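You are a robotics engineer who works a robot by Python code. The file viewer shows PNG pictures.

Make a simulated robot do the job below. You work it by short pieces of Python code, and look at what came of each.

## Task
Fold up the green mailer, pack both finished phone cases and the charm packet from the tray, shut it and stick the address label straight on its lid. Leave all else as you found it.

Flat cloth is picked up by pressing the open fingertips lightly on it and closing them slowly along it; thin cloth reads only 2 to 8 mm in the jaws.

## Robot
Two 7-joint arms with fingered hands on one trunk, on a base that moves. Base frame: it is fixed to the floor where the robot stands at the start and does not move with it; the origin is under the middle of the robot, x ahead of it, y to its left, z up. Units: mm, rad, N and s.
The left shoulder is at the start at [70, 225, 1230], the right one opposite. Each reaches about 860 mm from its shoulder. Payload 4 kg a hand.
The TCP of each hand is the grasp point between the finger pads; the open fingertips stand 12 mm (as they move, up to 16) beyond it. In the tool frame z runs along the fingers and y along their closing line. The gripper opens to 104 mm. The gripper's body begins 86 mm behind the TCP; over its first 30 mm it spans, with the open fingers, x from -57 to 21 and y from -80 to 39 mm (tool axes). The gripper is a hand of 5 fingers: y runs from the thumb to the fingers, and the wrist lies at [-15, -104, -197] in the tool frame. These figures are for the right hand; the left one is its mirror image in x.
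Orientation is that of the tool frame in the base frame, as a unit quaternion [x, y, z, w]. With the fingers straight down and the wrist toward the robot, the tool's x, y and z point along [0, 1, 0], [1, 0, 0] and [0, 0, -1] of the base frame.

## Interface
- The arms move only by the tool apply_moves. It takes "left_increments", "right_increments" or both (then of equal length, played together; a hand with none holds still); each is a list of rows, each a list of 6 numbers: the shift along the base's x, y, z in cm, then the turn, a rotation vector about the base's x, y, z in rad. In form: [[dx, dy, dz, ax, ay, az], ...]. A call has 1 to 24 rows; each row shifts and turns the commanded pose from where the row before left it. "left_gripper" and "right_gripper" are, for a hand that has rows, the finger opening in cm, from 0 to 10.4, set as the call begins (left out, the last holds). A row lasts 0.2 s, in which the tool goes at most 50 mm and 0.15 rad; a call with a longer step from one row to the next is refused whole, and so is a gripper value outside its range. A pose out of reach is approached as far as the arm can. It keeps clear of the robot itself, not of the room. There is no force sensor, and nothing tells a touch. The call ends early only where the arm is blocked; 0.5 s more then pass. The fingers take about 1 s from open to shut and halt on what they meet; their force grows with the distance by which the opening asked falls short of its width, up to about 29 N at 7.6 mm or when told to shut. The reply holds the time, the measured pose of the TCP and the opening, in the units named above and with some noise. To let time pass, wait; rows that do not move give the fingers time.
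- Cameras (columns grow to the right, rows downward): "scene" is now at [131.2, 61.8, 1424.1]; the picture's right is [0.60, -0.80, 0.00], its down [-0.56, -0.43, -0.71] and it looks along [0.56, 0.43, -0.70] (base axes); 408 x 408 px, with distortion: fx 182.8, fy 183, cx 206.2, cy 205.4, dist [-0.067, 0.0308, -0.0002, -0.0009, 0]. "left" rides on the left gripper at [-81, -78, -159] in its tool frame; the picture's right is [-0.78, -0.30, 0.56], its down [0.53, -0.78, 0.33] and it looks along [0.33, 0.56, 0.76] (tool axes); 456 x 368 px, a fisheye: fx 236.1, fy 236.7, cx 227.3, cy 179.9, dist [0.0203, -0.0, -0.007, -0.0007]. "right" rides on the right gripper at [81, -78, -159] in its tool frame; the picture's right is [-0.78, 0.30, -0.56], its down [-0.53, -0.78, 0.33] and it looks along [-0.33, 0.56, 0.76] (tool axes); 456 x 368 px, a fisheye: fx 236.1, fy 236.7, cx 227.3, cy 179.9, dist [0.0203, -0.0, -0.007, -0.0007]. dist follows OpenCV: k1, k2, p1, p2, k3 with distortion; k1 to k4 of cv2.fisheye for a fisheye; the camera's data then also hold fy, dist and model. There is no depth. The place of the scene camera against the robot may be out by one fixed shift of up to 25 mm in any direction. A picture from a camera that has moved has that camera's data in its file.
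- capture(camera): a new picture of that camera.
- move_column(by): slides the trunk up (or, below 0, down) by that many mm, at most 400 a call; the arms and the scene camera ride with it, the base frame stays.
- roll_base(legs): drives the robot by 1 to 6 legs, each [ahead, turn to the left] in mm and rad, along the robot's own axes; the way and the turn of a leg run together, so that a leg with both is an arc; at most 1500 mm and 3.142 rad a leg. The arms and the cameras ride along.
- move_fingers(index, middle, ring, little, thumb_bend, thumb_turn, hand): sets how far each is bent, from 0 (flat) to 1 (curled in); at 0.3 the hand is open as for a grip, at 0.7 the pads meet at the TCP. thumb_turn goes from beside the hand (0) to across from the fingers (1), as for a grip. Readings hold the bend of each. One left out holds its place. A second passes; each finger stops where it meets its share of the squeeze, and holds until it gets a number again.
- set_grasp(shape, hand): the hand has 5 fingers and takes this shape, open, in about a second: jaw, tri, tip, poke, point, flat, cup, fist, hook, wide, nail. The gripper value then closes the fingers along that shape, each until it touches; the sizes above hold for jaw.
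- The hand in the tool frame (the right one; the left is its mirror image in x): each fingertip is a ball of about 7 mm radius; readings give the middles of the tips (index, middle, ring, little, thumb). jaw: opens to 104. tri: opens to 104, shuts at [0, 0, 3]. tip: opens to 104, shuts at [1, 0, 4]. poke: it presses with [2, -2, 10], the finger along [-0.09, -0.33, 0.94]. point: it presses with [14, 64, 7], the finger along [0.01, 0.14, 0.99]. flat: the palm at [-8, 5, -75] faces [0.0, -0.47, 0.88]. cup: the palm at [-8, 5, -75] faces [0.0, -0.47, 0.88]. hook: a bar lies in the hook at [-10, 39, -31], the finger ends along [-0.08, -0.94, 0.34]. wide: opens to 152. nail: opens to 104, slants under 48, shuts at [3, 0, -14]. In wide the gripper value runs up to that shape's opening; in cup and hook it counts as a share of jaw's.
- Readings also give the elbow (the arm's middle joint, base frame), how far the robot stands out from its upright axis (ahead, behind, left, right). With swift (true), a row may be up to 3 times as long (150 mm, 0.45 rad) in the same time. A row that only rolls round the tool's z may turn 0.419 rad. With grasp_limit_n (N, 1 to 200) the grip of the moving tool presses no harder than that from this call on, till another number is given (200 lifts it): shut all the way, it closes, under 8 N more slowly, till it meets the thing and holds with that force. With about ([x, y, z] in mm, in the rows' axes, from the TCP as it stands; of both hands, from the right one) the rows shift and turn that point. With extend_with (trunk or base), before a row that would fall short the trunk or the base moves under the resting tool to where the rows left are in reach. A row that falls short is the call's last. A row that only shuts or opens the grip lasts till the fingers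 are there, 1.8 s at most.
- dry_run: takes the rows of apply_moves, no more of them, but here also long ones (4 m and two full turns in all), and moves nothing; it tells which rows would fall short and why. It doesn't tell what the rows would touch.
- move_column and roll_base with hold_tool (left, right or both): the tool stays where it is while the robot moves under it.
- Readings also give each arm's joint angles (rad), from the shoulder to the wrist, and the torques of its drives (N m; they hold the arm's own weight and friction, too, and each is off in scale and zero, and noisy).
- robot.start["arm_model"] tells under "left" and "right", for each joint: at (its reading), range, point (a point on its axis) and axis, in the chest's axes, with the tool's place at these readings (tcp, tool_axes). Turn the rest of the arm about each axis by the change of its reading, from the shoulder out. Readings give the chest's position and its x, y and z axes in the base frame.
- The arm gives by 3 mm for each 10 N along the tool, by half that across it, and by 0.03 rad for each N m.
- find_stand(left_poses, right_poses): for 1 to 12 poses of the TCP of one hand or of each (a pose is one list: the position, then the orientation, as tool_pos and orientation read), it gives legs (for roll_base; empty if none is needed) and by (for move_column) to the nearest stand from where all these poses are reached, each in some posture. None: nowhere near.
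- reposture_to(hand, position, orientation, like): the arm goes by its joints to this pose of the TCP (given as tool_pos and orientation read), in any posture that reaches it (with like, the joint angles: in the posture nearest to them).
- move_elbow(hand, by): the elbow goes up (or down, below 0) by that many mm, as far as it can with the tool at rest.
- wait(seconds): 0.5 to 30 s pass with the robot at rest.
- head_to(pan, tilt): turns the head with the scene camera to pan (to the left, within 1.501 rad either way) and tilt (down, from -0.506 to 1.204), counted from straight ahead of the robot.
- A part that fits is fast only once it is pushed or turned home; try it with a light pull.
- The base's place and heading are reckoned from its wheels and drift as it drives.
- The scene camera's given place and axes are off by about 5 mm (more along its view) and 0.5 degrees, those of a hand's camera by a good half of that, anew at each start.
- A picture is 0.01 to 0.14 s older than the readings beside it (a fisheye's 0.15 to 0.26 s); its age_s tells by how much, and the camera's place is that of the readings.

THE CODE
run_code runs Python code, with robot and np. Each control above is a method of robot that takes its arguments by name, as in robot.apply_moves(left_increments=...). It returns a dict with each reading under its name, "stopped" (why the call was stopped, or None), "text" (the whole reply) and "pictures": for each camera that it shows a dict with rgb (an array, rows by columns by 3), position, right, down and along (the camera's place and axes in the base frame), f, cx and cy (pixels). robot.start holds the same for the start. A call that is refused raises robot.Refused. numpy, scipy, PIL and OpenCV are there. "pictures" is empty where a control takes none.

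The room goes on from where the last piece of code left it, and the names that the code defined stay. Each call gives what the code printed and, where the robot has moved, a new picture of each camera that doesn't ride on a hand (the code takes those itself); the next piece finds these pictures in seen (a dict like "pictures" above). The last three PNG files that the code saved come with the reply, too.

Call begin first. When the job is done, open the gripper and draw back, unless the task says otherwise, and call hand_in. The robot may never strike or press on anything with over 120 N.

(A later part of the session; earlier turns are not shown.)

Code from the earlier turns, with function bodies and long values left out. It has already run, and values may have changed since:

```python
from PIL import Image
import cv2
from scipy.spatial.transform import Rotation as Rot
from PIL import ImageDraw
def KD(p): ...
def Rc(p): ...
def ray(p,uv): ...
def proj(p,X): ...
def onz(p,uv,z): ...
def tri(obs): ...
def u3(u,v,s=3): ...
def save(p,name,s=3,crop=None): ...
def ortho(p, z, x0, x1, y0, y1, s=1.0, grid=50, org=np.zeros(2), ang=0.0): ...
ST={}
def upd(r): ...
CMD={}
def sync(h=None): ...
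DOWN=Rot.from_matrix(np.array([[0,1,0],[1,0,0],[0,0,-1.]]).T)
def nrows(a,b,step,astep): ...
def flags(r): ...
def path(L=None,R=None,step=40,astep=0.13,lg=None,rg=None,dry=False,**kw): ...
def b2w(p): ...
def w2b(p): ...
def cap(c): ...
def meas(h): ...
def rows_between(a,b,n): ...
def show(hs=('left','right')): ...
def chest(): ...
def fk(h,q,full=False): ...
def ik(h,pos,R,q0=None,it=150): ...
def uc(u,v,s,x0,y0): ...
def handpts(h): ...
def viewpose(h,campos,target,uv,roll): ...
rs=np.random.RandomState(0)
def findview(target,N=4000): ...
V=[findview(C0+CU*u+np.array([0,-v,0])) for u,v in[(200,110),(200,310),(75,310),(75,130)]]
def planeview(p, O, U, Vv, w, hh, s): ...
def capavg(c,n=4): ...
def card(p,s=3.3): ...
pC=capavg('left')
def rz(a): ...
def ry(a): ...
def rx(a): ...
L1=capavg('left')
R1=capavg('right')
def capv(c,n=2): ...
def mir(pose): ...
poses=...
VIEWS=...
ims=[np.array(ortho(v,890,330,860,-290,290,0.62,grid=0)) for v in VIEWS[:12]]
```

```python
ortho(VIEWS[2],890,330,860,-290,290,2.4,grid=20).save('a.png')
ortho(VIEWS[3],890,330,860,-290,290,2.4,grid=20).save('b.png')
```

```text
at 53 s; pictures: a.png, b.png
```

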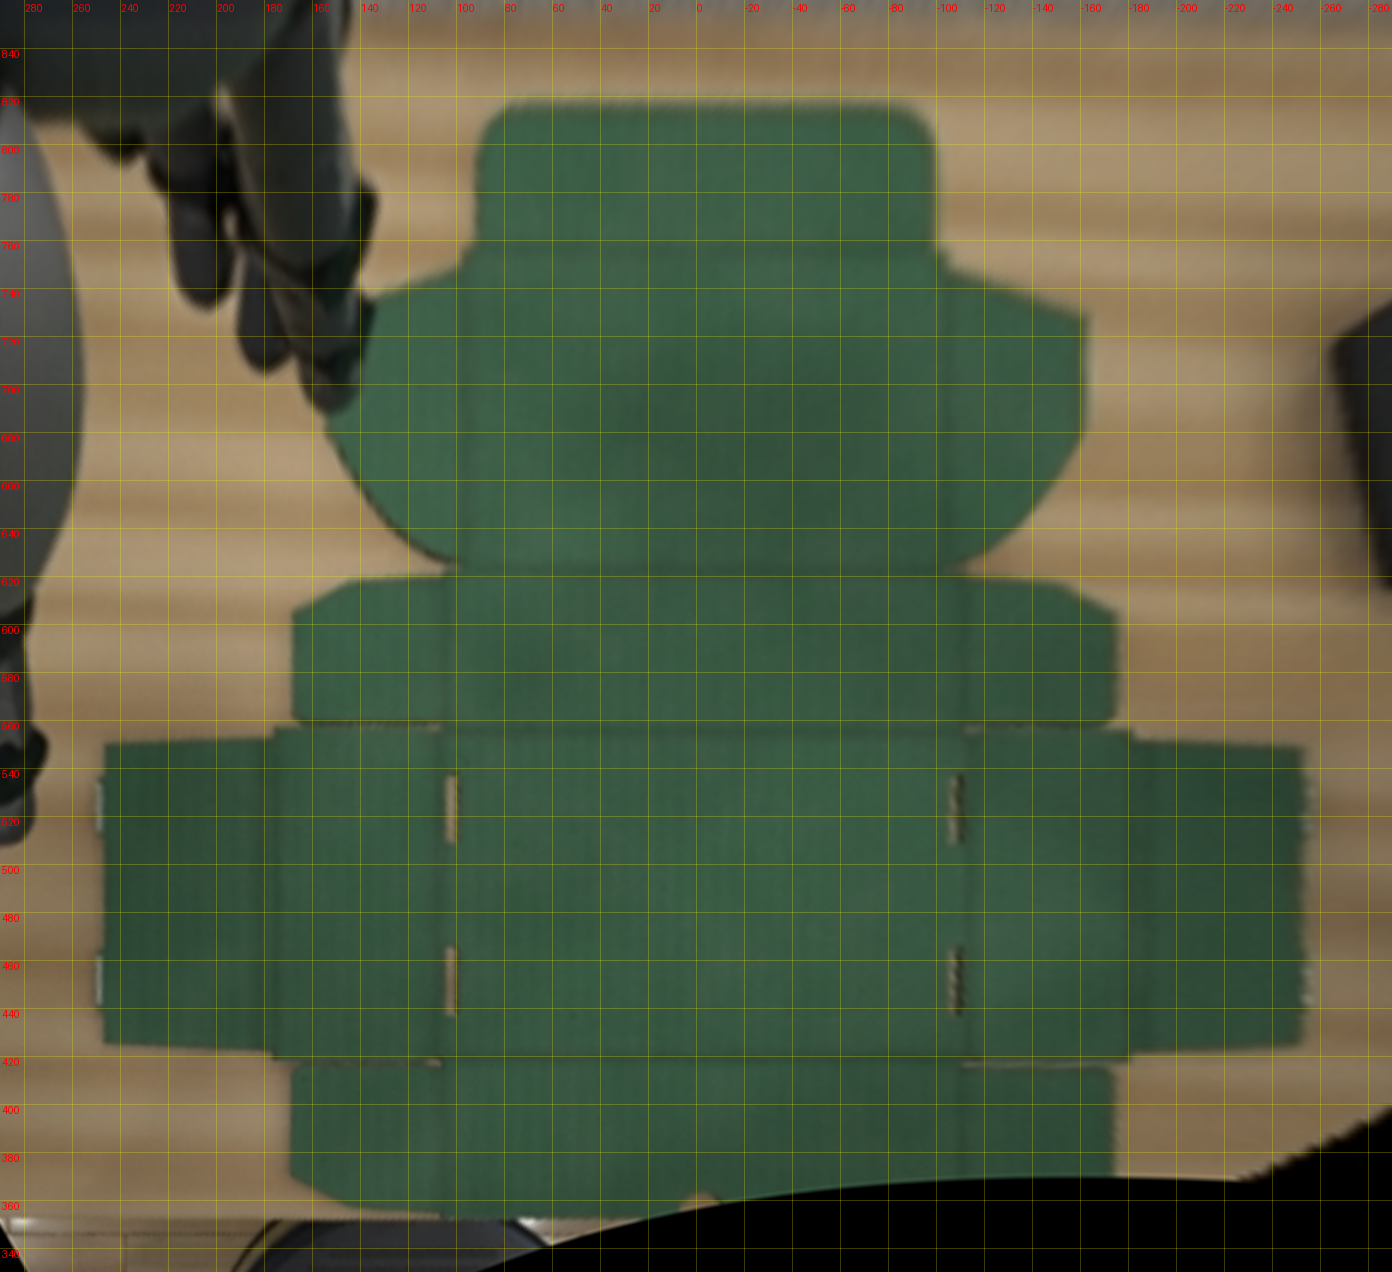

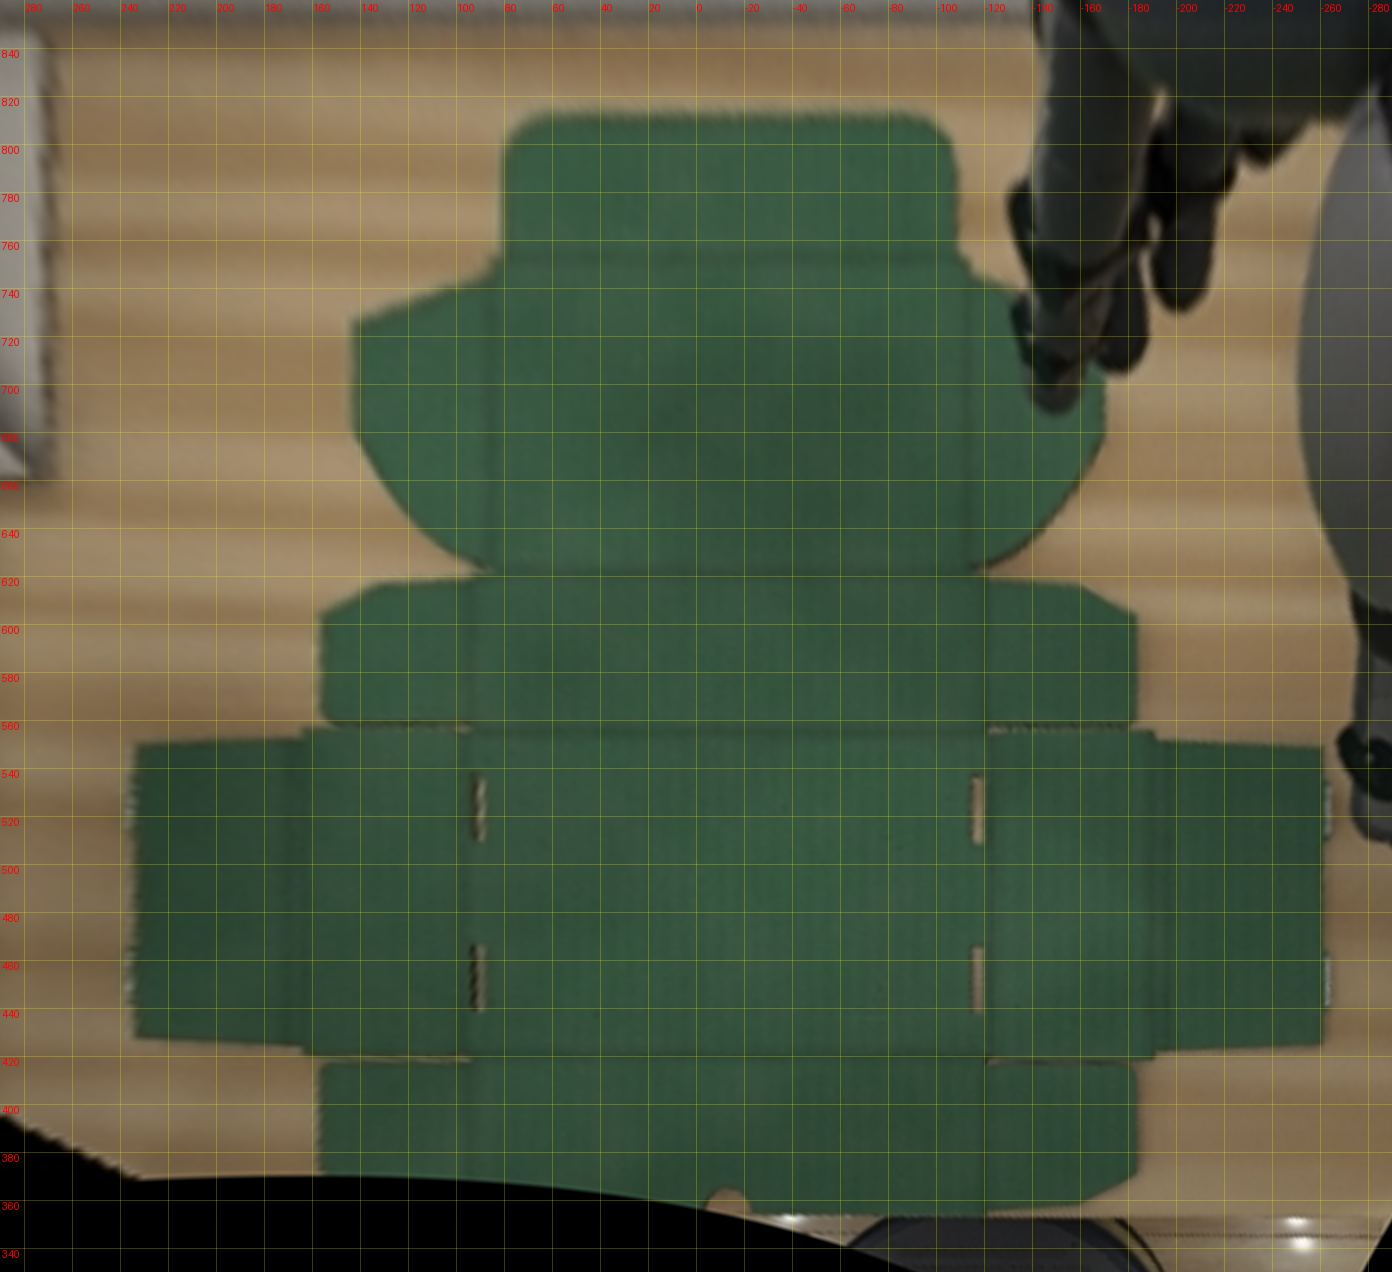

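```python
from scipy.optimize import least_squares
half={'tuck':(810,86),'lidc':(752,96),'dust1':(729,155),'gap':(622,103),'bf1':(606,168),'bf2':(557,170),'in1':(550,247),'in2':(426,247),'ff1':(418,172),'ff2':(371,169),'sl1':(523,102),'sl2':(451,102)}
FE={}
for k,(x,y) in half.items(): FE['L'+k]=(x,y); FE['R'+k]=(x,-6-y)
def gim(v,z=890,s=2):
    a=np.array(ortho(v,z,310,880,-310,310,s,grid=0)).astype(np.float32)
    g=(a[...,0]-a[...,1]*0.6)/(1)   # wood bright, green dark
    return cv2.GaussianBlur(g,(0,0),1.5),(a.sum(2)>60)&~((np.abs(a[...,0]-a[...,1])<9)&(np.abs(a[...,2]-a[...,1])<14))
G=[gim(v) for v in VIEWS]
def px(x,y): return int(round((310-y)*2)),int(round((880-x)*2))
OBS=[]
for k,(x,y) in FE.items():
    u,v=px(x,y); ref=2; w=26
    if k=='Ldust1': ref=0
    if k=='Rff2': ref=3; u,v=px(x,y-9)
    T=G[ref][0][v-w:v+w,u-w:u+w]
    for i,(g,m) in enumerate(G):
        sr=36; v0=max(0,v-w-sr);u0=max(0,u-w-sr)
        c=cv2.matchTemplate(g[v0:v+w+sr,u0:u+w+sr],T,cv2.TM_CCOEFF_NORMED)
        _,mx,_,(a,b)=cv2.minMaxLoc(c)
        if mx<(0.75 if 'sl' in k else 0.93) or a in(0,c.shape[1]-1) or b in(0,c.shape[0]-1): continue
        uu=u0+a+w;vv=v0+b+w
        if m[vv-w:vv+w,uu-w:uu+w].mean()<0.85: continue
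        da=0.5*(c[b,a-1]-c[b,a+1])/(c[b,a-1]-2*c[b,a]+c[b,a+1]);db=0.5*(c[b-1,a]-c[b+1,a])/(c[b-1,a]-2*c[b,a]+c[b+1,a])
        X=[880-(vv+db)/2,310-(uu+da)/2,890]
        OBS.append((k,i,proj(VIEWS[i],X)[0]))
keys=list(FE); print(len(OBS))
def corr(p,c):
    q=dict(p); R=Rc(p); q['position']=p['position']+R@c[:3]; R2=R@Rot.from_rotvec(c[3:]).as_matrix()
    q['right'],q['down'],q['along']=R2.T; return q
cams=['left','right','scene']
def res(x):
    C={c:x[6*i:6*i+6] for i,c in enumerate(cams)}; P=x[18:].reshape(-1,3)
    VV=[corr(v,C[v['cam']]) for v in VIEWS]
    r=[(proj(VV[i],P[keys.index(k)])[0]-uv)/0.4 for k,i,uv in OBS]
    return np.r_[np.concatenate(r),x[0:3]/3,x[3:6]/.005,x[6:9]/3,x[9:12]/.005,x[12:15]/15,x[15:18]/.009]
x0=np.r_[np.zeros(18),np.array([[*FE[k],885] for k in keys]).ravel()]
sol=least_squares(res,x0,loss='soft_l1',x_scale='jac')
print(sol.x[:18].reshape(3,6)); print('rms',np.sqrt((sol.fun[:-18]**2).mean())*.4)
for k,P in zip(keys,sol.x[18:].reshape(-1,3)): print(k,P.round(1),sum(o[0]==k for o in OBS))
```

```text
207
[[ 1.762 -1.916  4.173  0.    -0.001 -0.001]
 [-0.391 -2.502  1.788  0.003  0.    -0.001]
 [ 0.631 10.154  4.291  0.004 -0.001 -0.002]]
rms 0.3885700336221391
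Ltuck [813.8  83.6 885.4] 13
Rtuck [814.5 -95.7 885.1] 13
Llidc [757.3  93.1 884. ] 13
Rlidc [ 757.8 -106.9  884.2] 12
Ldust1 [734.4 154.4 884.9] 11
Rdust1 [ 733.6 -165.3  885. ] 10
Lgap [626.9 100.4 883.2] 11
Rgap [ 627.1 -115.8  883. ] 11
Lbf1 [609.8 165.5 885. ] 9
Rbf1 [ 610.5 -179.4  884.3] 9
Lbf2 [560.6 167.7 884.5] 9
Rbf2 [ 561.6 -182.6  883.5] 9
Lin1 [553.5 245.3 884.2] 8
Rin1 [ 554.5 -259.9  883.7] 6
Lin2 [428.3 245.2 882.6] 5
Rin2 [ 428.3 -261.2  882.4] 5
Lff1 [420.4 169.  883.7] 7
Rff1 [ 420.5 -185.6  880.6] 6
Lff2 [373.  166.2 884.3] 4
Rff2 [ 371.7 -181.3  881.3] 4
Lsl1 [526.7  98.5 883.3] 9
Rsl1 [ 527.6 -114.2  882.6] 9
Lsl2 [453.7  98.2 882.8] 7
Rsl2 [ 454.5 -114.1  881.6] 7
at 53 s; pictures: none, as the robot has not moved
```

```python
CC={c:sol.x[6*i:6*i+6].copy() for i,c in enumerate(cams)}
_cap0=cap
def cap(c):
    p=corr(_cap0(c),CC[c]); p['cam']=c; return p
VC=[corr(v,CC[v['cam']]) for v in VIEWS]
a=np.mean([np.array(ortho(VC[i],883,340,640,-30,270,4.5,grid=0)).astype(float) for i in(0,2,8)],0)
def enh(a,g=1.8): return np.clip(np.array(a,float)*g,0,255).astype(np.uint8)
def gridim(a,x0,x1,y0,y1,s,grid=10):
    im=Image.fromarray(a);d=ImageDraw.Draw(im,'RGBA');W,H=im.size
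    for x in np.arange(np.ceil(x0/grid)*grid,x1,grid):
        v=(x1-x)*s; d.line([0,v,W,v],fill=(255,255,0,35)); d.text((2,v),str(int(x)),fill=(255,0,0,255))
    for y in np.arange(np.ceil(y0/grid)*grid,y1,grid):
        u=(y1-y)*s; d.line([u,0,u,H],fill=(255,255,0,35)); d.text((u+1,2),str(int(y)),fill=(255,0,0,255))
    return im
gridim(enh(a),340,640,-30,270,4.5).save('a.png')
a=np.mean([np.array(ortho(VC[i],883,340,640,-285,15,4.5,grid=0)).astype(float) for i in(1,3,9)],0)
gridim(enh(a),340,640,-285,15,4.5).save('b.png')
a=np.mean([np.array(ortho(VC[i],884,590,870,-190,170,3.8,grid=0)).astype(float) for i in(0,1,6,7)],0)
gridim(enh(a),590,870,-190,170,3.8).save('c.png')
```

```text
at 53 s; pictures: a.png, b.png, c.png
```

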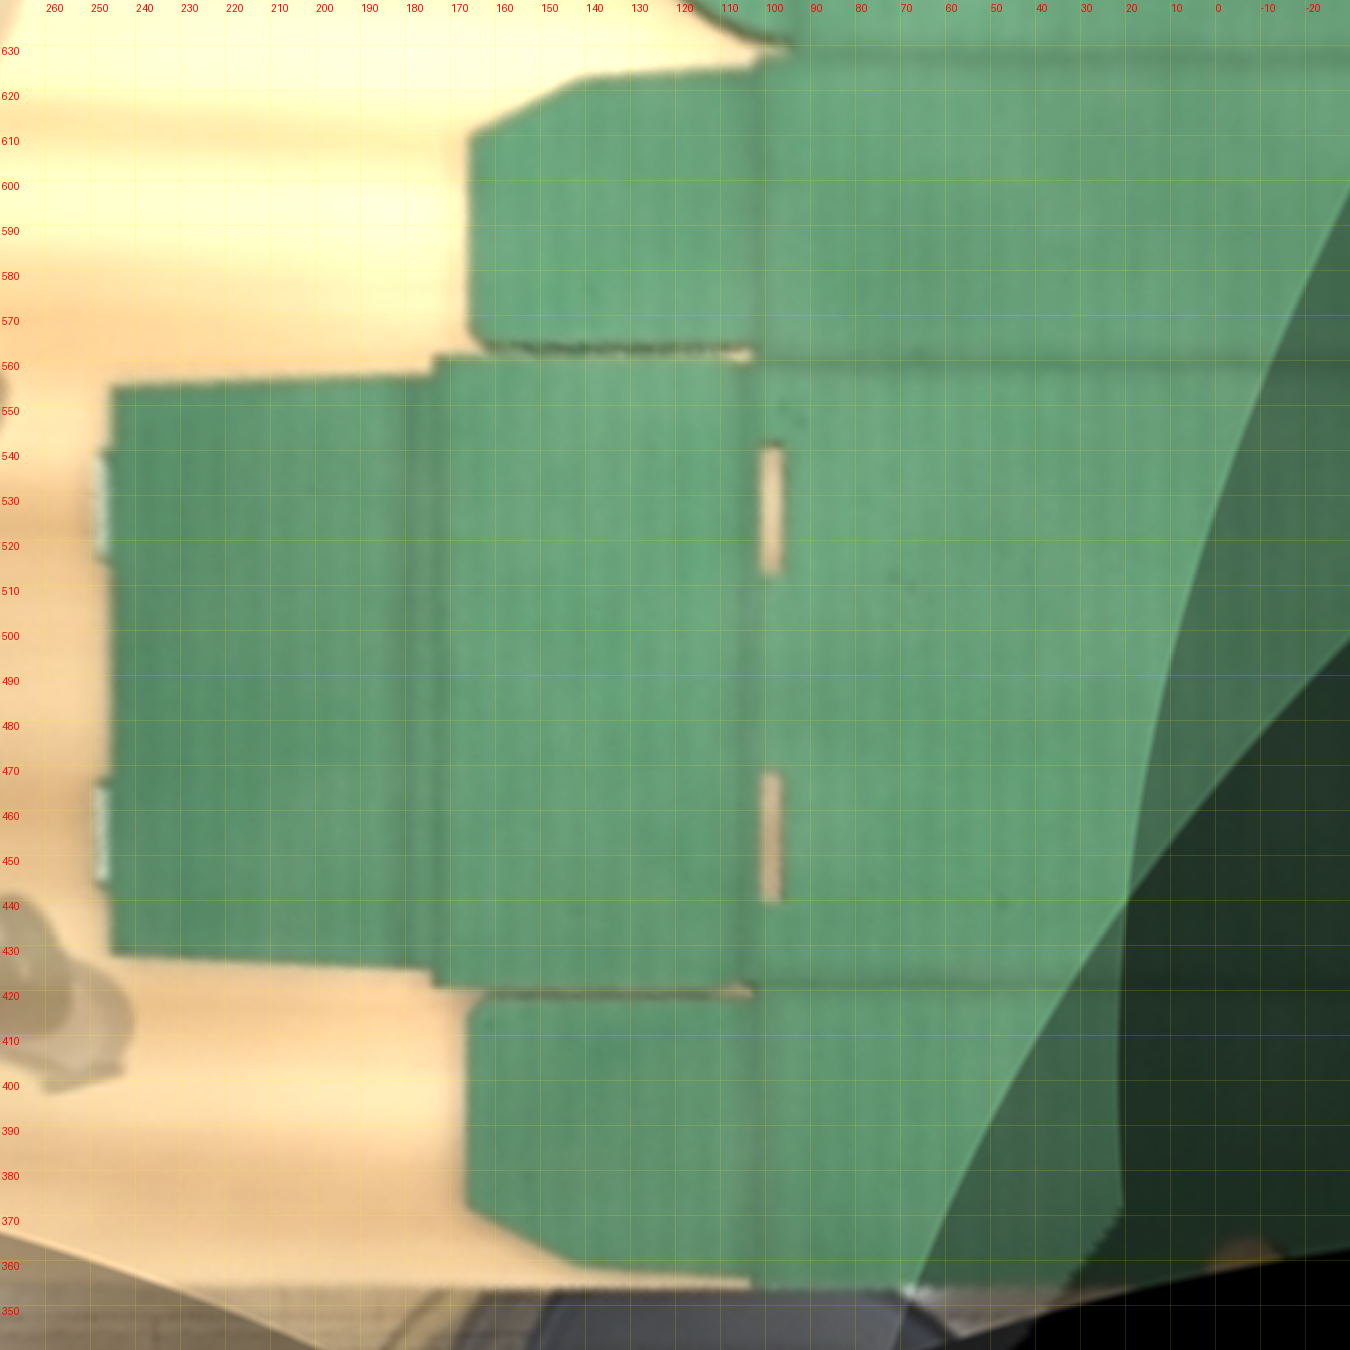

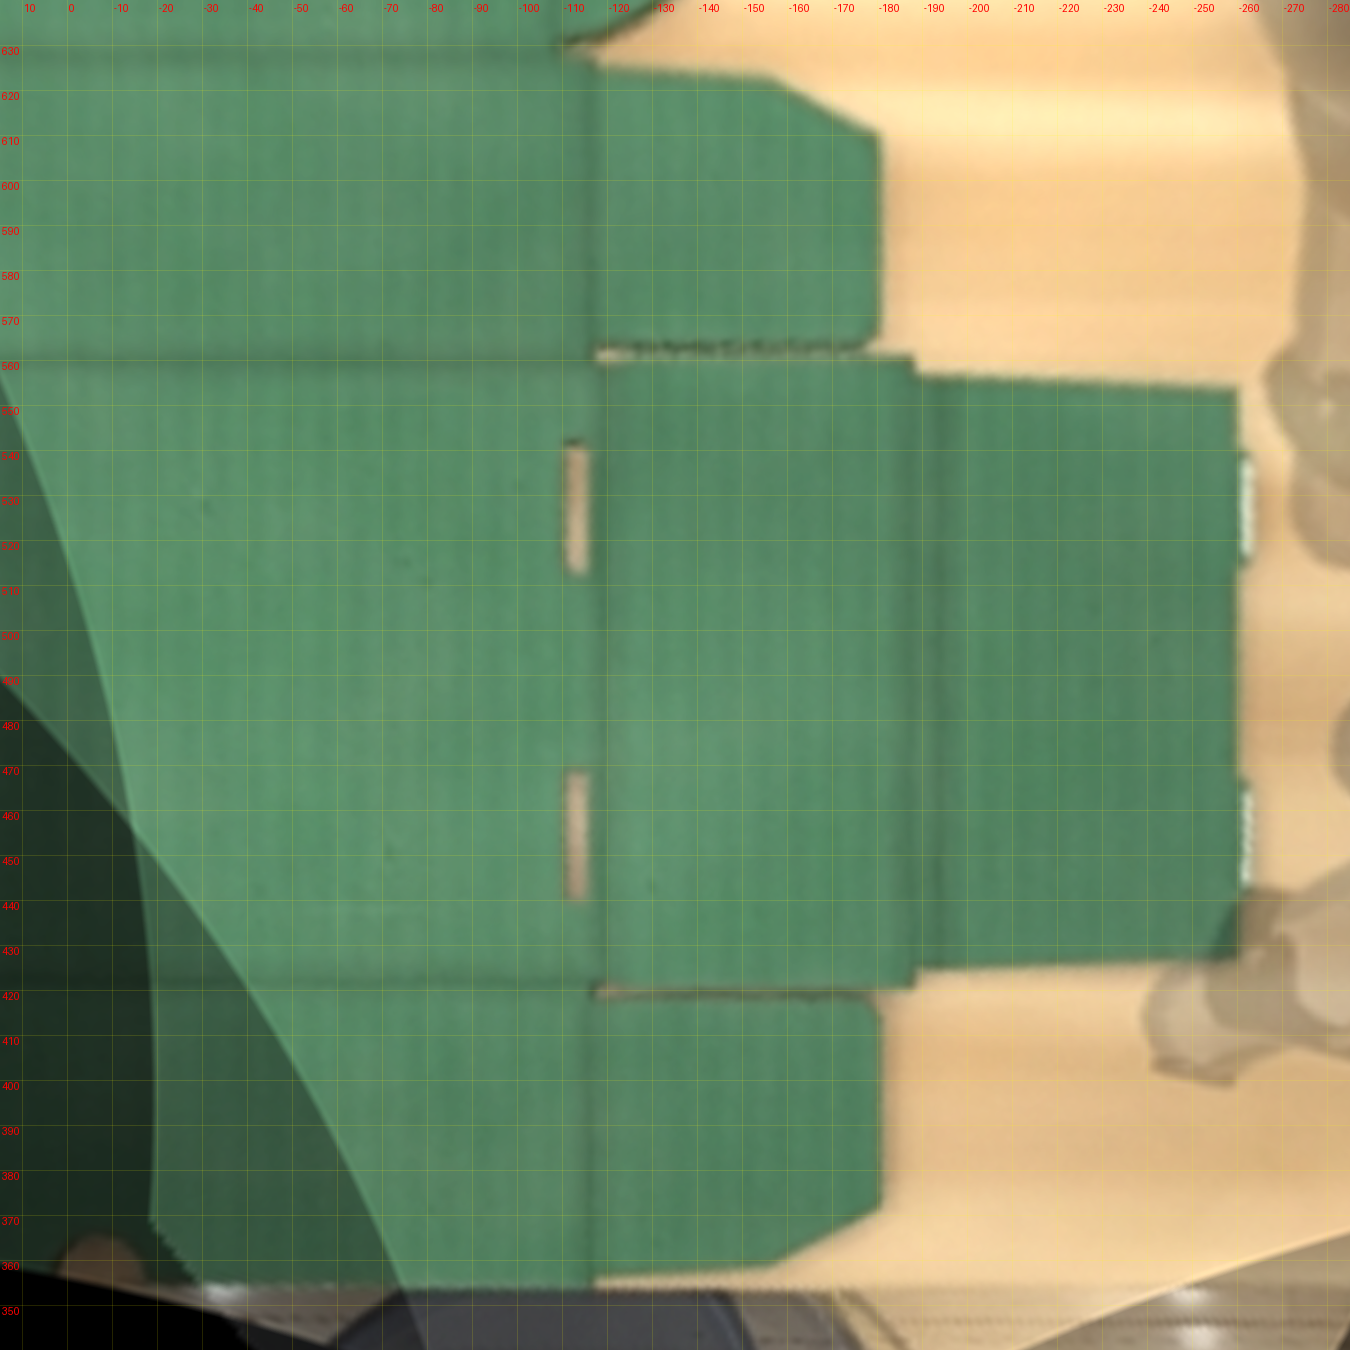

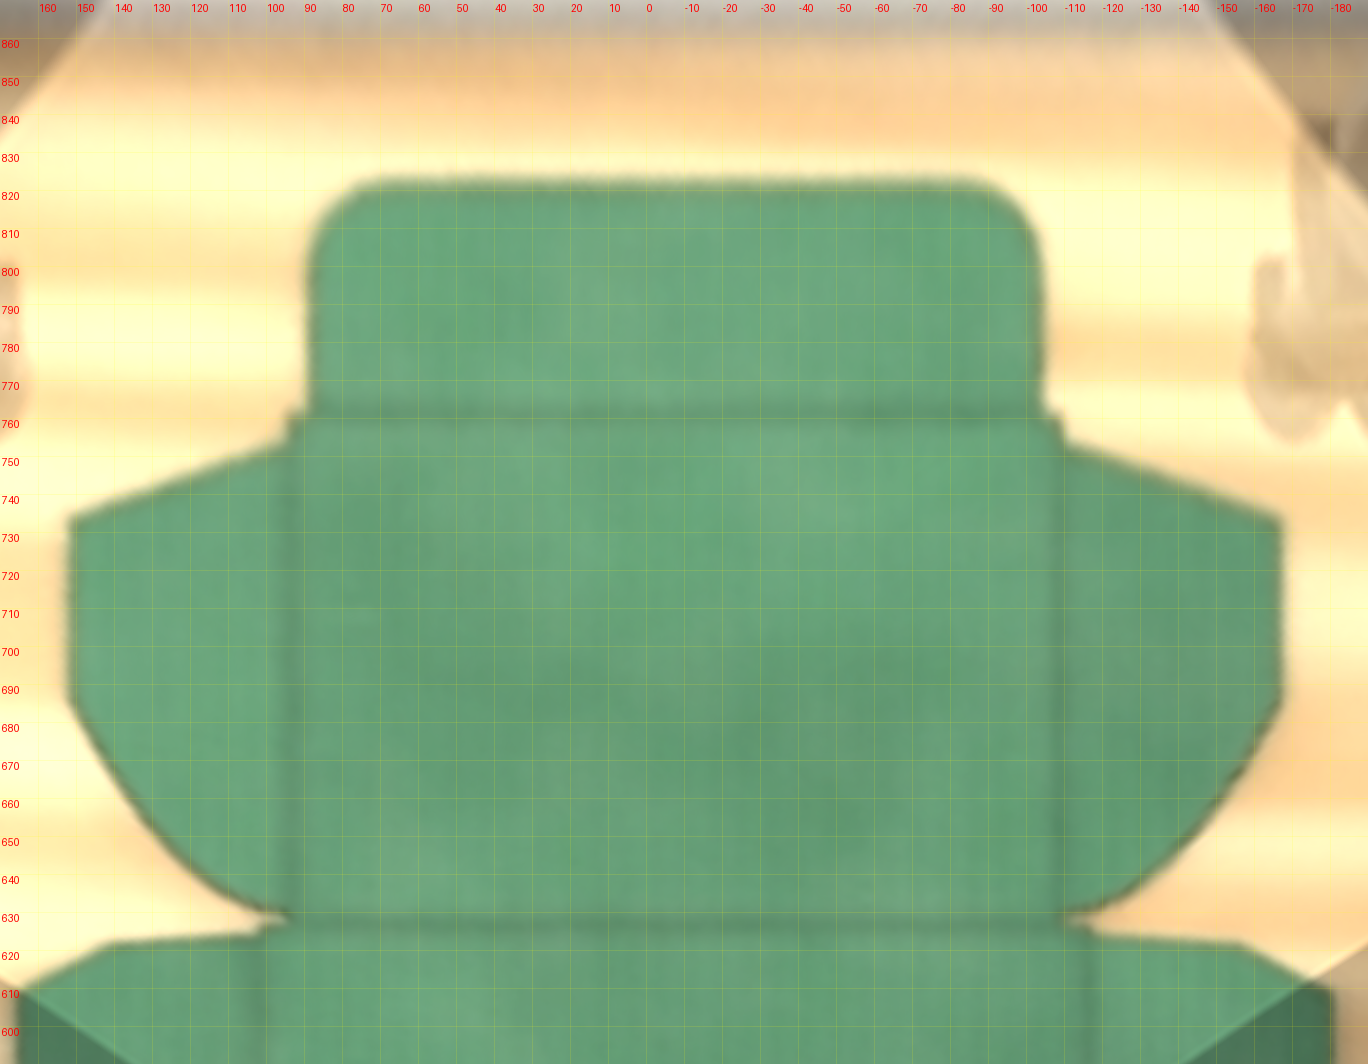

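```python
path(L=[([470,260,1080],ry(-0.3)*DOWN)],R=[([520,-130,1060],DOWN)])
def fing(h,**k):
    r=upd(robot.move_fingers(hand=h,**k)); return r
def shape(h,s):
    r=upd(robot.set_grasp(shape=s,hand=h)); return r
def tips(h):
    P,R=meas(h); return P+R.apply(np.array(ST[h+'_fingertips']))
FT={}
fing('right',thumb_bend=0,thumb_turn=0)
for b in [0,0.1,0.2,0.3,0.4,0.5,0.6,0.7,0.8,0.9,1.0]:
    fing('right',index=b,middle=b,ring=b,little=b); FT[b]=np.array(ST['right_fingertips']); print(b,ST['right_bend'],ST['right_fingertips'][:4])
fing('right',index=0,middle=0,ring=0,little=0)
TT={}
for tt in[0,0.5,1]:
    for tb in[0,0.3,0.5,0.7,1]:
        fing('right',thumb_bend=tb,thumb_turn=tt); TT[tt,tb]=ST['right_fingertips'][4]; print(tt,tb,ST['right_bend'][4:],ST['right_fingertips'][4])
for s in['poke','point','nail','hook','tip','tri','fist','flat','cup','wide']:
    shape('right',s); print(s,ST['right_bend'],ST['right_fingertips'],ST['right_opening'])
```

```text
0 [0.14, 0.05, 0.0, 0.16, 0.05, 0.25] [[10.0, 81.2, -9.9], [-10.3, 99.6, -15.2], [-32.4, 98.5, -23.7], [-49.5, 65.4, -25.1]]
0.1 [0.09, 0.1, 0.1, 0.08, 0.04, 0.0] [[10.6, 84.9, -13.6], [-10.4, 93.3, -8.0], [-30.8, 86.1, -13.1], [-49.6, 70.6, -30.2]]
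0.2 [0.2, 0.2, 0.2, 0.19, 0.03, 0.0] [[8.2, 72.6, -3.8], [-11.1, 76.1, -0.2], [-29.0, 72.7, -6.0], [-47.4, 64.6, -25.1]]
0.3 [0.3, 0.3, 0.3, 0.29, 0.03, 0.0] [[6.4, 59.4, 3.2], [-11.1, 59.0, 2.7], [-28.4, 60.2, -0.5], [-44.0, 56.7, -19.6]]
0.4 [0.3, 0.4, 0.4, 0.39, 0.03, 0.0] [[7.5, 58.3, 2.8], [-11.0, 45.7, 2.6], [-27.0, 47.4, -0.1], [-43.0, 48.0, -15.3]]
0.5 [0.34, 0.5, 0.5, 0.41, 0.03, 0.0] [[6.6, 52.5, 4.9], [-10.9, 33.1, 4.3], [-26.8, 33.3, -0.5], [-45.2, 46.0, -13.9]]
0.6 [0.6, 0.6, 0.6, 0.46, 0.03, 0.0] [[6.1, 19.6, 3.6], [-10.4, 19.8, 4.4], [-26.9, 21.4, -0.7], [-45.9, 39.6, -11.3]]
0.7 [0.7, 0.7, 0.7, 0.54, 0.03, 0.0] [[5.6, 6.7, 4.4], [-11.2, 7.4, 4.2], [-28.0, 8.2, 1.5], [-41.7, 25.8, -8.6]]
0.8 [0.79, 0.8, 0.8, 0.61, 0.03, 0.0] [[4.6, -10.8, -11.3], [-10.3, -10.0, -15.6], [-23.5, -11.2, -19.6], [-40.4, 16.9, -9.1]]
0.9 [0.88, 0.9, 0.9, 0.69, 0.03, 0.0] [[4.3, -17.3, -34.3], [-8.7, -13.9, -38.9], [-24.4, -17.6, -42.6], [-41.1, 7.0, -9.7]]
1.0 [0.97, 1.0, 1.0, 0.75, 0.03, 0.0] [[5.3, -10.4, -54.1], [-8.5, -7.3, -58.5], [-25.0, -9.8, -63.1], [-41.2, -5.8, -14.7]]
0 0 [0.03, 0.0] [106.7, -44.7, -89.3]
0 0.3 [0.29, 0.01] [107.4, -28.1, -80.5]
0 0.5 [0.4, 0.11] [100.6, -4.9, -71.9]
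0 0.7 [0.33, 0.1] [93.8, 15.1, -66.2]
0 1 [0.99, 0.25] [49.5, 41.7, -51.0]
0.5 0 [0.1, 0.39] [79.6, -67.1, -36.2]
0.5 0.3 [0.31, 0.51] [70.5, -56.1, -21.0]
0.5 0.5 [0.32, 0.57] [70.3, -45.6, -16.2]
0.5 0.7 [0.74, 0.51] [63.3, -15.6, -10.8]
0.5 1 [0.99, 0.27] [32.5, 38.0, -40.0]
1 0 [0.06, 0.42] [74.1, -68.8, -30.8]
1 0.3 [0.33, 0.91] [11.6, -60.2, 2.4]
1 0.5 [0.32, 1.0] [-2.4, -46.7, 3.5]
1 0.7 [0.32, 1.0] [-1.5, -15.3, 6.3]
1 1 [0.79, 0.82] [5.0, 18.0, -6.2]
poke [0.69, 0.92, 0.92, 0.93, 1.0, 0.95] [[1.9, 4.6, 4.7], [-8.8, -2.8, -45.1], [-25.7, -7.9, -51.8], [-38.6, -7.5, -57.1], [9.8, 1.4, -39.3]] 0.1
point [0.28, 0.98, 0.97, 0.96, 0.99, 0.6] [[13.7, 62.9, 0.1], [-9.5, -6.7, -54.6], [-25.3, -10.9, -58.3], [-37.5, -11.3, -61.0], [18.1, 33.6, -26.7]] 0.1
nail [0.3, 0.94, 0.96, 0.96, 0.34, 0.97] [[0.2, 58.5, 1.5], [-9.8, -4.7, -48.0], [-24.6, -6.8, -57.0], [-35.8, -7.9, -62.6], [0.1, -55.9, 2.9]] 98.6
hook [0.58, 0.52, 0.55, 0.64, 0.76, 0.17] [[8.2, 33.6, -16.1], [-9.5, 38.5, -10.1], [-27.7, 34.6, -13.8], [-46.5, 23.9, -29.6], [50.0, 48.0, -41.7]] 40.2
tip [0.31, 0.91, 0.92, 0.94, 0.32, 0.9] [[0.6, 57.3, 2.0], [-8.6, -3.2, -44.5], [-26.1, -6.2, -51.6], [-37.4, -7.8, -58.1], [6.4, -54.0, 3.3]] 92.3
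tri [0.31, 0.35, 0.95, 0.96, 0.3, 0.97] [[9.0, 57.1, 2.9], [-9.5, 53.6, 3.1], [-24.4, -6.9, -54.8], [-36.2, -8.2, -61.9], [0.0, -60.0, 1.2]] 99.7
fist [0.97, 0.98, 0.96, 0.96, 0.87, 0.65] [[6.0, -5.8, -54.4], [-9.4, -7.1, -55.1], [-25.1, -11.1, -55.5], [-39.1, -10.3, -60.5], [19.5, 19.7, -18.8]] 0.3
flat [0.02, 0.05, 0.07, 0.17, 0.74, 0.14] [[11.8, 94.3, -21.6], [-10.3, 98.8, -13.1], [-31.6, 89.7, -16.3], [-53.8, 65.8, -27.3], [41.9, 56.2, -47.2]] 96.2
cup [0.0, 0.0, 0.0, 0.0, 0.33, 0.21] [[18.7, 98.7, -29.6], [-9.3, 110.1, -23.6], [-37.4, 100.2, -28.3], [-64.6, 75.6, -38.2], [52.7, 43.0, -37.2]] 59.5
wide [0.14, 0.14, 0.1, 0.0, 0.0, 0.96] [[5.4, 82.6, -14.8], [-10.4, 85.3, -13.2], [-28.0, 86.9, -18.0], [-47.5, 75.6, -35.5], [3.9, -81.2, -9.9]] 127.0
at 101 s; pictures: scene
```

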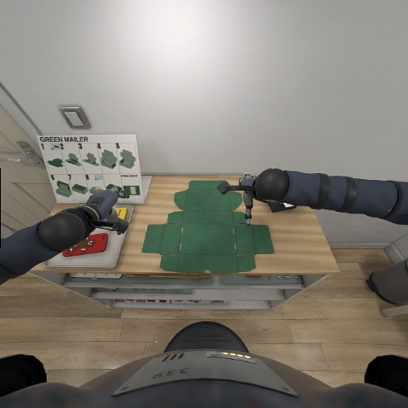

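```python
def lookpose(h,campos,target,avoid=(),zmin=930,N=300,uvr=((260,380),(70,260)),verbose=True):
    out=[]
    for i in range(N):
        uv=[rs.uniform(*uvr[0]),rs.uniform(*uvr[1])]
        if h=='right': uv[0]=456-uv[0]
        P,R=viewpose(h,np.array(campos,float),target,uv,rs.uniform(-2,2))
        H=P+R.apply(handpts(h))
        if H[:,2].min()<zmin or H[:,0].max()>820: continue
        dm=min([np.linalg.norm(H[:,None]-np.array(a)[None],axis=2).min() for a in avoid]+[200])
        if dm<60: continue
        out.append(((R*CMD[h][1].inv()).magnitude()-min(dm,120)/200,uv,P,R,dm))
    out.sort(key=lambda b:b[0])
    for b in out[:25]:
        q,e,ea,_=ik(h,b[2],b[3])
        if e<1 and ea<.01:
            if verbose: print('look',np.round(b[1]),b[2].round(),(b[3]*DOWN.inv()).as_rotvec(),q,round(b[4]))
            return b[2],b[3]
def hp(h): P,R=CMD[h]; return P+R.apply(handpts(h))
path(R=[([520,-150,1100],DOWN)])
lp=lookpose('left',[480,70,1150],[520,-150,1130],avoid=[hp('right')])
path(L=[lp])
def sideview(p,h='right',s=3):
    P,R=meas(h); a=planeview(p,P+R.apply([5,125,-150]),R.apply([0,-1,0]),R.apply([0,0,1]),230,190,s)
    im=Image.fromarray(enh(a,1.7));d=ImageDraw.Draw(im,'RGBA')
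    for y in range(-100,125,20): d.line([(125-y)*s,0,(125-y)*s,190*s],fill=(255,255,0,50));d.text(((125-y)*s,0),str(y),fill=(255,0,0,255))
    for z in range(-140,40,20): d.line([0,(z+150)*s,230*s,(z+150)*s],fill=(255,255,0,50));d.text((0,(z+150)*s),str(z),fill=(255,0,0,255))
    return np.array(im)
ims=[]
def grip(h,v,**k):
    return upd(robot.apply_moves(**{h+'_increments':[[0]*6],h+'_gripper':v},**k))
for s,g in[('nail',3.0),('nail',0),('poke',None),('point',None)]:
    shape('right',s)
    if g is not None: grip('right',g)
    upd(robot.wait(seconds=1.5)); print(s,g,ST['right_bend'],ST['right_fingertips'],ST['right_opening'])
    p=capavg('left',2); ims.append(sideview(p))
Image.fromarray(np.vstack([np.hstack(ims[:2]),np.hstack(ims[2:])])).save('a.png'); save(p,'b.png',2)
```

```text
look [379.  73.] [ 575.  -28. 1009.] [-0.778 -0.13  -0.553] [ 0.633  0.432 -0.877  1.423  1.471 -0.555 -0.063] 74
nail 3.0 [0.7, 0.93, 0.95, 0.96, 0.5, 1.0] [[2.2, 22.2, -14.3], [-9.7, -3.7, -47.3], [-24.9, -6.6, -55.4], [-36.2, -8.3, -62.1], [2.0, -22.6, -14.5]] 29.8
nail 0 [0.77, 1.0, 1.0, 1.0, 0.51, 1.0] [[5.3, 3.3, -13.3], [-9.0, -1.3, -58.0], [-24.4, -5.4, -65.2], [-36.9, -6.4, -70.5], [2.8, -5.8, -15.4]] 0.0
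poke None [0.71, 0.93, 0.95, 0.96, 1.0, 1.0] [[1.5, 0.4, 3.1], [-9.4, -2.9, -46.9], [-25.4, -6.8, -54.9], [-37.0, -7.3, -62.3], [5.0, -3.8, -40.8]] 0.0
point None [0.29, 1.0, 1.0, 1.0, 0.98, 0.87] [[14.1, 63.0, -0.8], [-10.5, -6.8, -57.4], [-24.6, -10.1, -62.8], [-36.6, -9.9, -67.0], [16.9, 30.0, -26.7]] 96.2
at 121 s; pictures: scene, a.png, b.png
```

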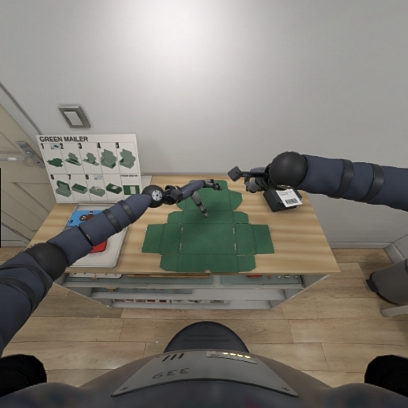

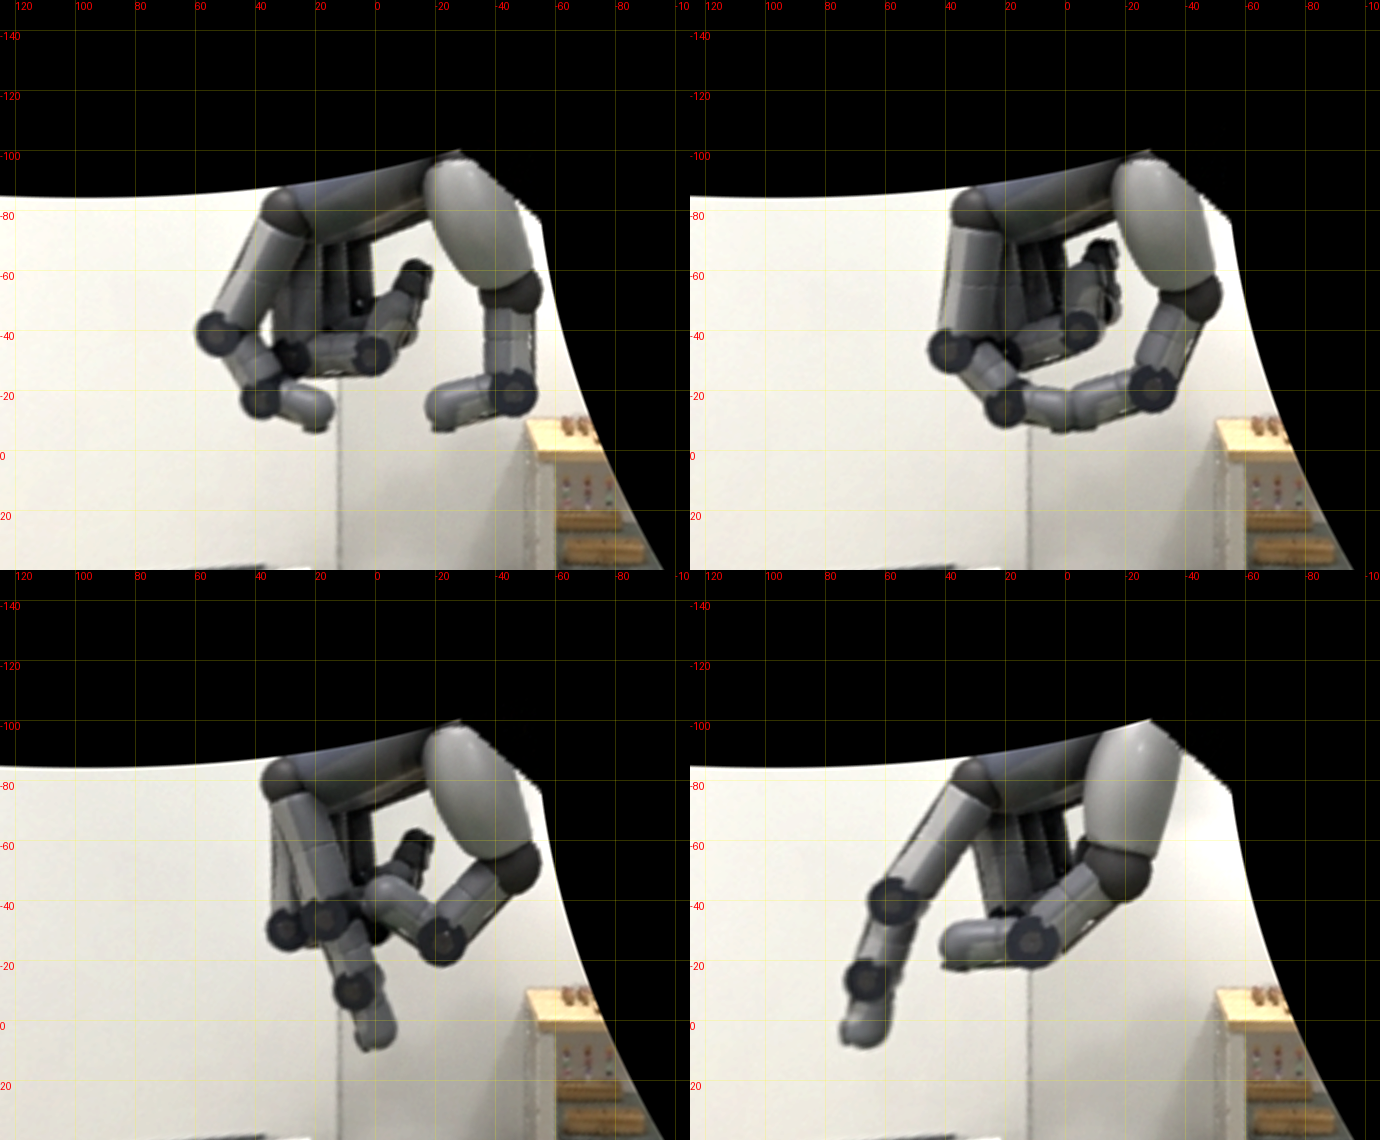

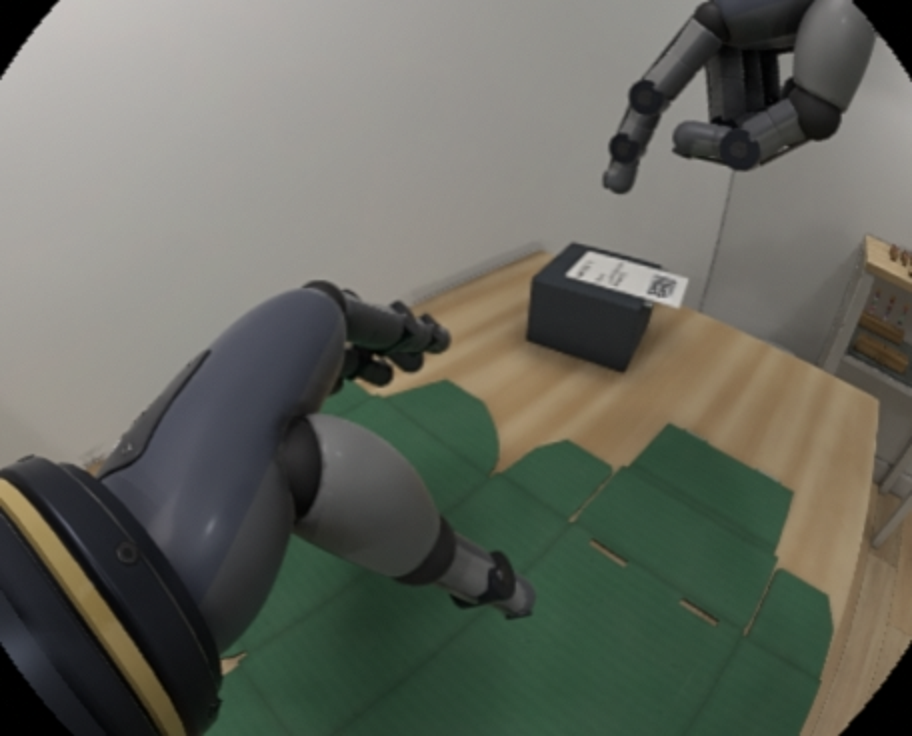

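```python
path(R=[([520,-150,1050],DOWN)],L=[(CMD['left'][0]+[0,20,0],None)])
ims=[]
def snap(n):
    upd(robot.wait(seconds=1.5)); print(n,ST['right_bend'],ST['right_fingertips'],ST['right_opening'])
    p=capavg('left',2); ims.append(sideview(p)); return p
shape('right','poke'); robot.wait(seconds=1); fing('right',index=0); snap('stick0')
fing('right',index=0.15); snap('stick.15')
shape('right','jaw'); snap('jaw')
grip('right',0.5); p=snap('jaw shut')
Image.fromarray(np.vstack([np.hstack(ims[:2]),np.hstack(ims[2:])])).save('a.png')
```

```text
stick0 [0.77, 0.93, 0.95, 0.96, 1.0, 0.85] [[5.0, -15.4, -4.7], [-9.0, -3.7, -47.4], [-24.8, -6.3, -54.6], [-37.7, -8.2, -61.3], [16.0, 6.9, -39.6]] 27.5
stick.15 [0.75, 0.93, 0.95, 0.96, 1.0, 0.85] [[4.0, -13.0, -2.9], [-9.0, -3.7, -47.4], [-24.8, -6.3, -54.6], [-37.7, -8.2, -61.3], [16.0, 6.9, -39.6]] 27.5
jaw [0.33, 0.3, 0.3, 0.3, 0.3, 0.97] [[5.2, 54.1, 4.7], [-10.3, 58.8, 3.5], [-27.5, 60.1, 1.1], [-42.8, 57.0, -19.4], [1.2, -60.1, 2.2]] 102.5
jaw shut [0.68, 0.68, 0.68, 0.68, 0.68, 1.0] [[5.9, 8.9, 3.7], [-11.1, 9.3, 3.9], [-27.2, 10.8, -0.1], [-42.8, 11.1, -12.1], [0.1, -10.4, 2.4]] 4.3
at 136 s; pictures: scene, a.png
```

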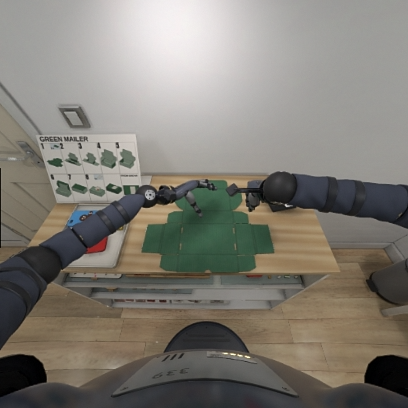

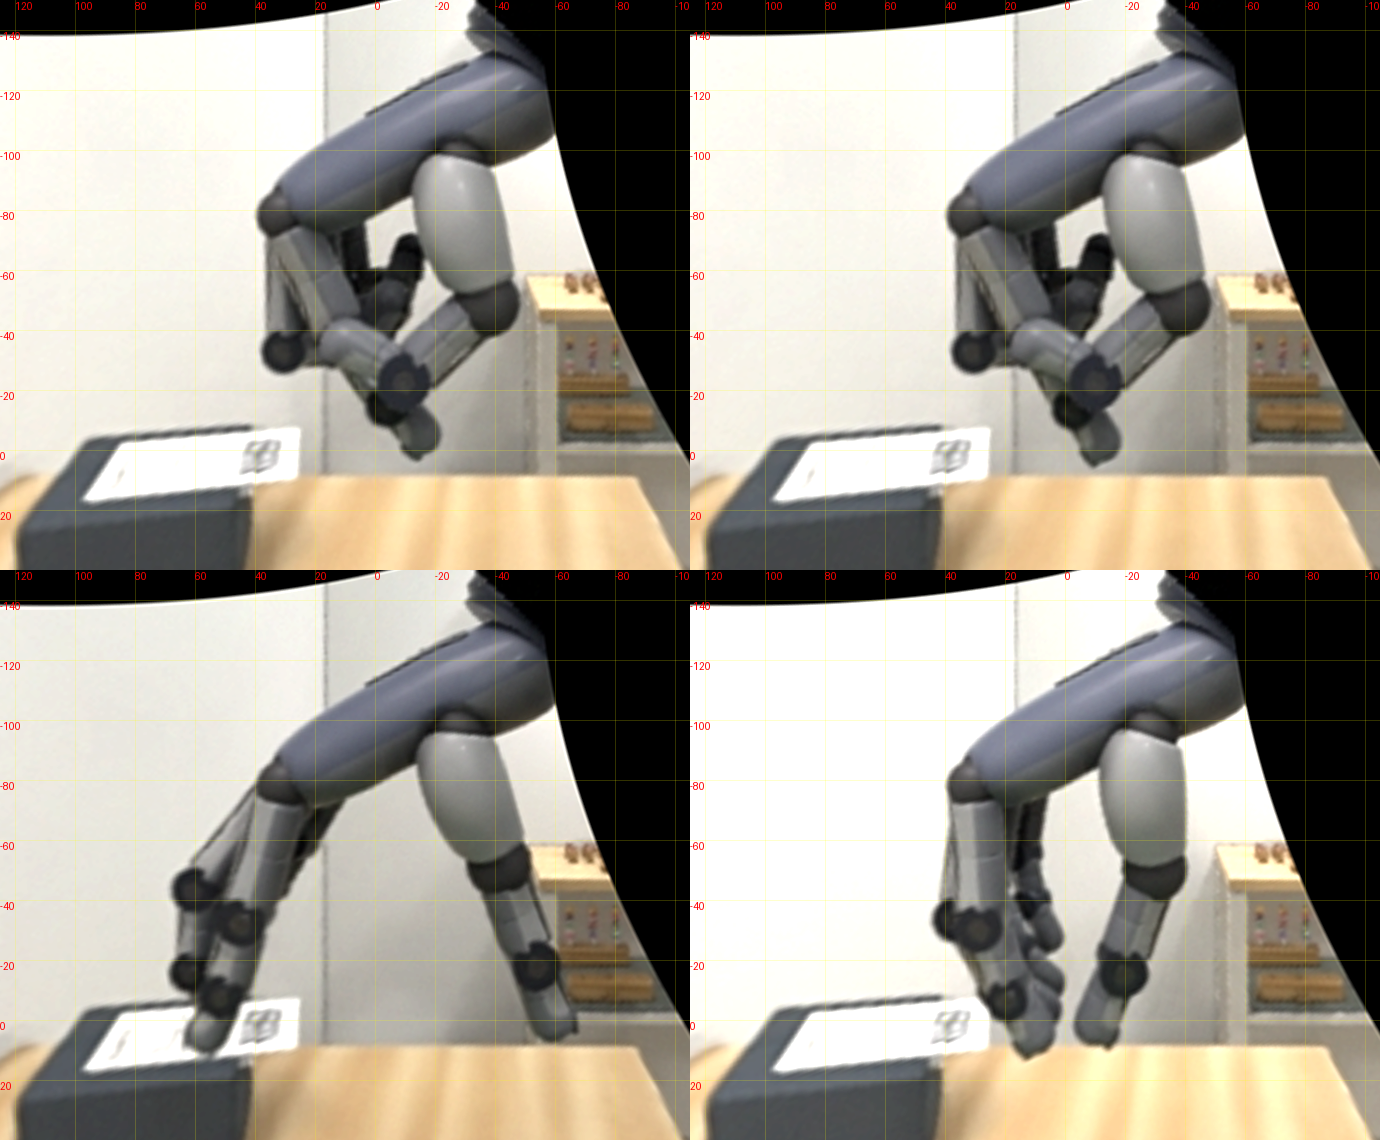

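```python
ims=[]
def stick(h,i=0.0,tb=0.9):
    shape(h,'jaw'); robot.wait(seconds=0.5); fing(h,index=i); fing(h,middle=1,ring=1,little=1); robot.wait(seconds=0.5); fing(h,thumb_bend=tb,thumb_turn=1); upd(robot.wait(seconds=1.0))
stick('right'); snap('stick0')
fing('right',index=0.15); snap('stick.15')
fing('right',index=0.3,thumb_bend=1); snap('stick.3')
fing('right',index=0.0); snap('stick0 tb1')
Image.fromarray(np.vstack([np.hstack(ims[:2]),np.hstack(ims[2:])])).save('a.png')
```

```text
stick0 [0.0, 1.0, 1.0, 1.0, 0.96, 0.96] [[12.5, 96.4, -25.2], [-9.9, -7.4, -57.6], [-24.2, -10.7, -62.3], [-35.7, -9.7, -67.1], [7.4, 26.0, -17.5]] 55.0
stick.15 [0.15, 1.0, 1.0, 1.0, 0.96, 0.96] [[7.6, 78.2, -7.6], [-9.9, -7.4, -57.6], [-24.2, -10.7, -62.3], [-35.7, -9.7, -67.1], [7.4, 26.0, -17.5]] 38.2
stick.3 [0.29, 1.0, 1.0, 1.0, 1.0, 0.93] [[6.0, 59.0, 2.7], [-9.9, -7.4, -57.6], [-24.2, -10.7, -62.3], [-35.7, -9.7, -67.1], [10.7, 33.3, -29.7]] 26.8
stick0 tb1 [0.0, 1.0, 1.0, 1.0, 1.0, 0.93] [[12.5, 96.9, -24.4], [-9.9, -7.4, -57.6], [-24.2, -10.7, -62.3], [-35.7, -9.7, -67.1], [10.9, 37.1, -34.4]] 45.7
at 152 s; pictures: scene, a.png
```

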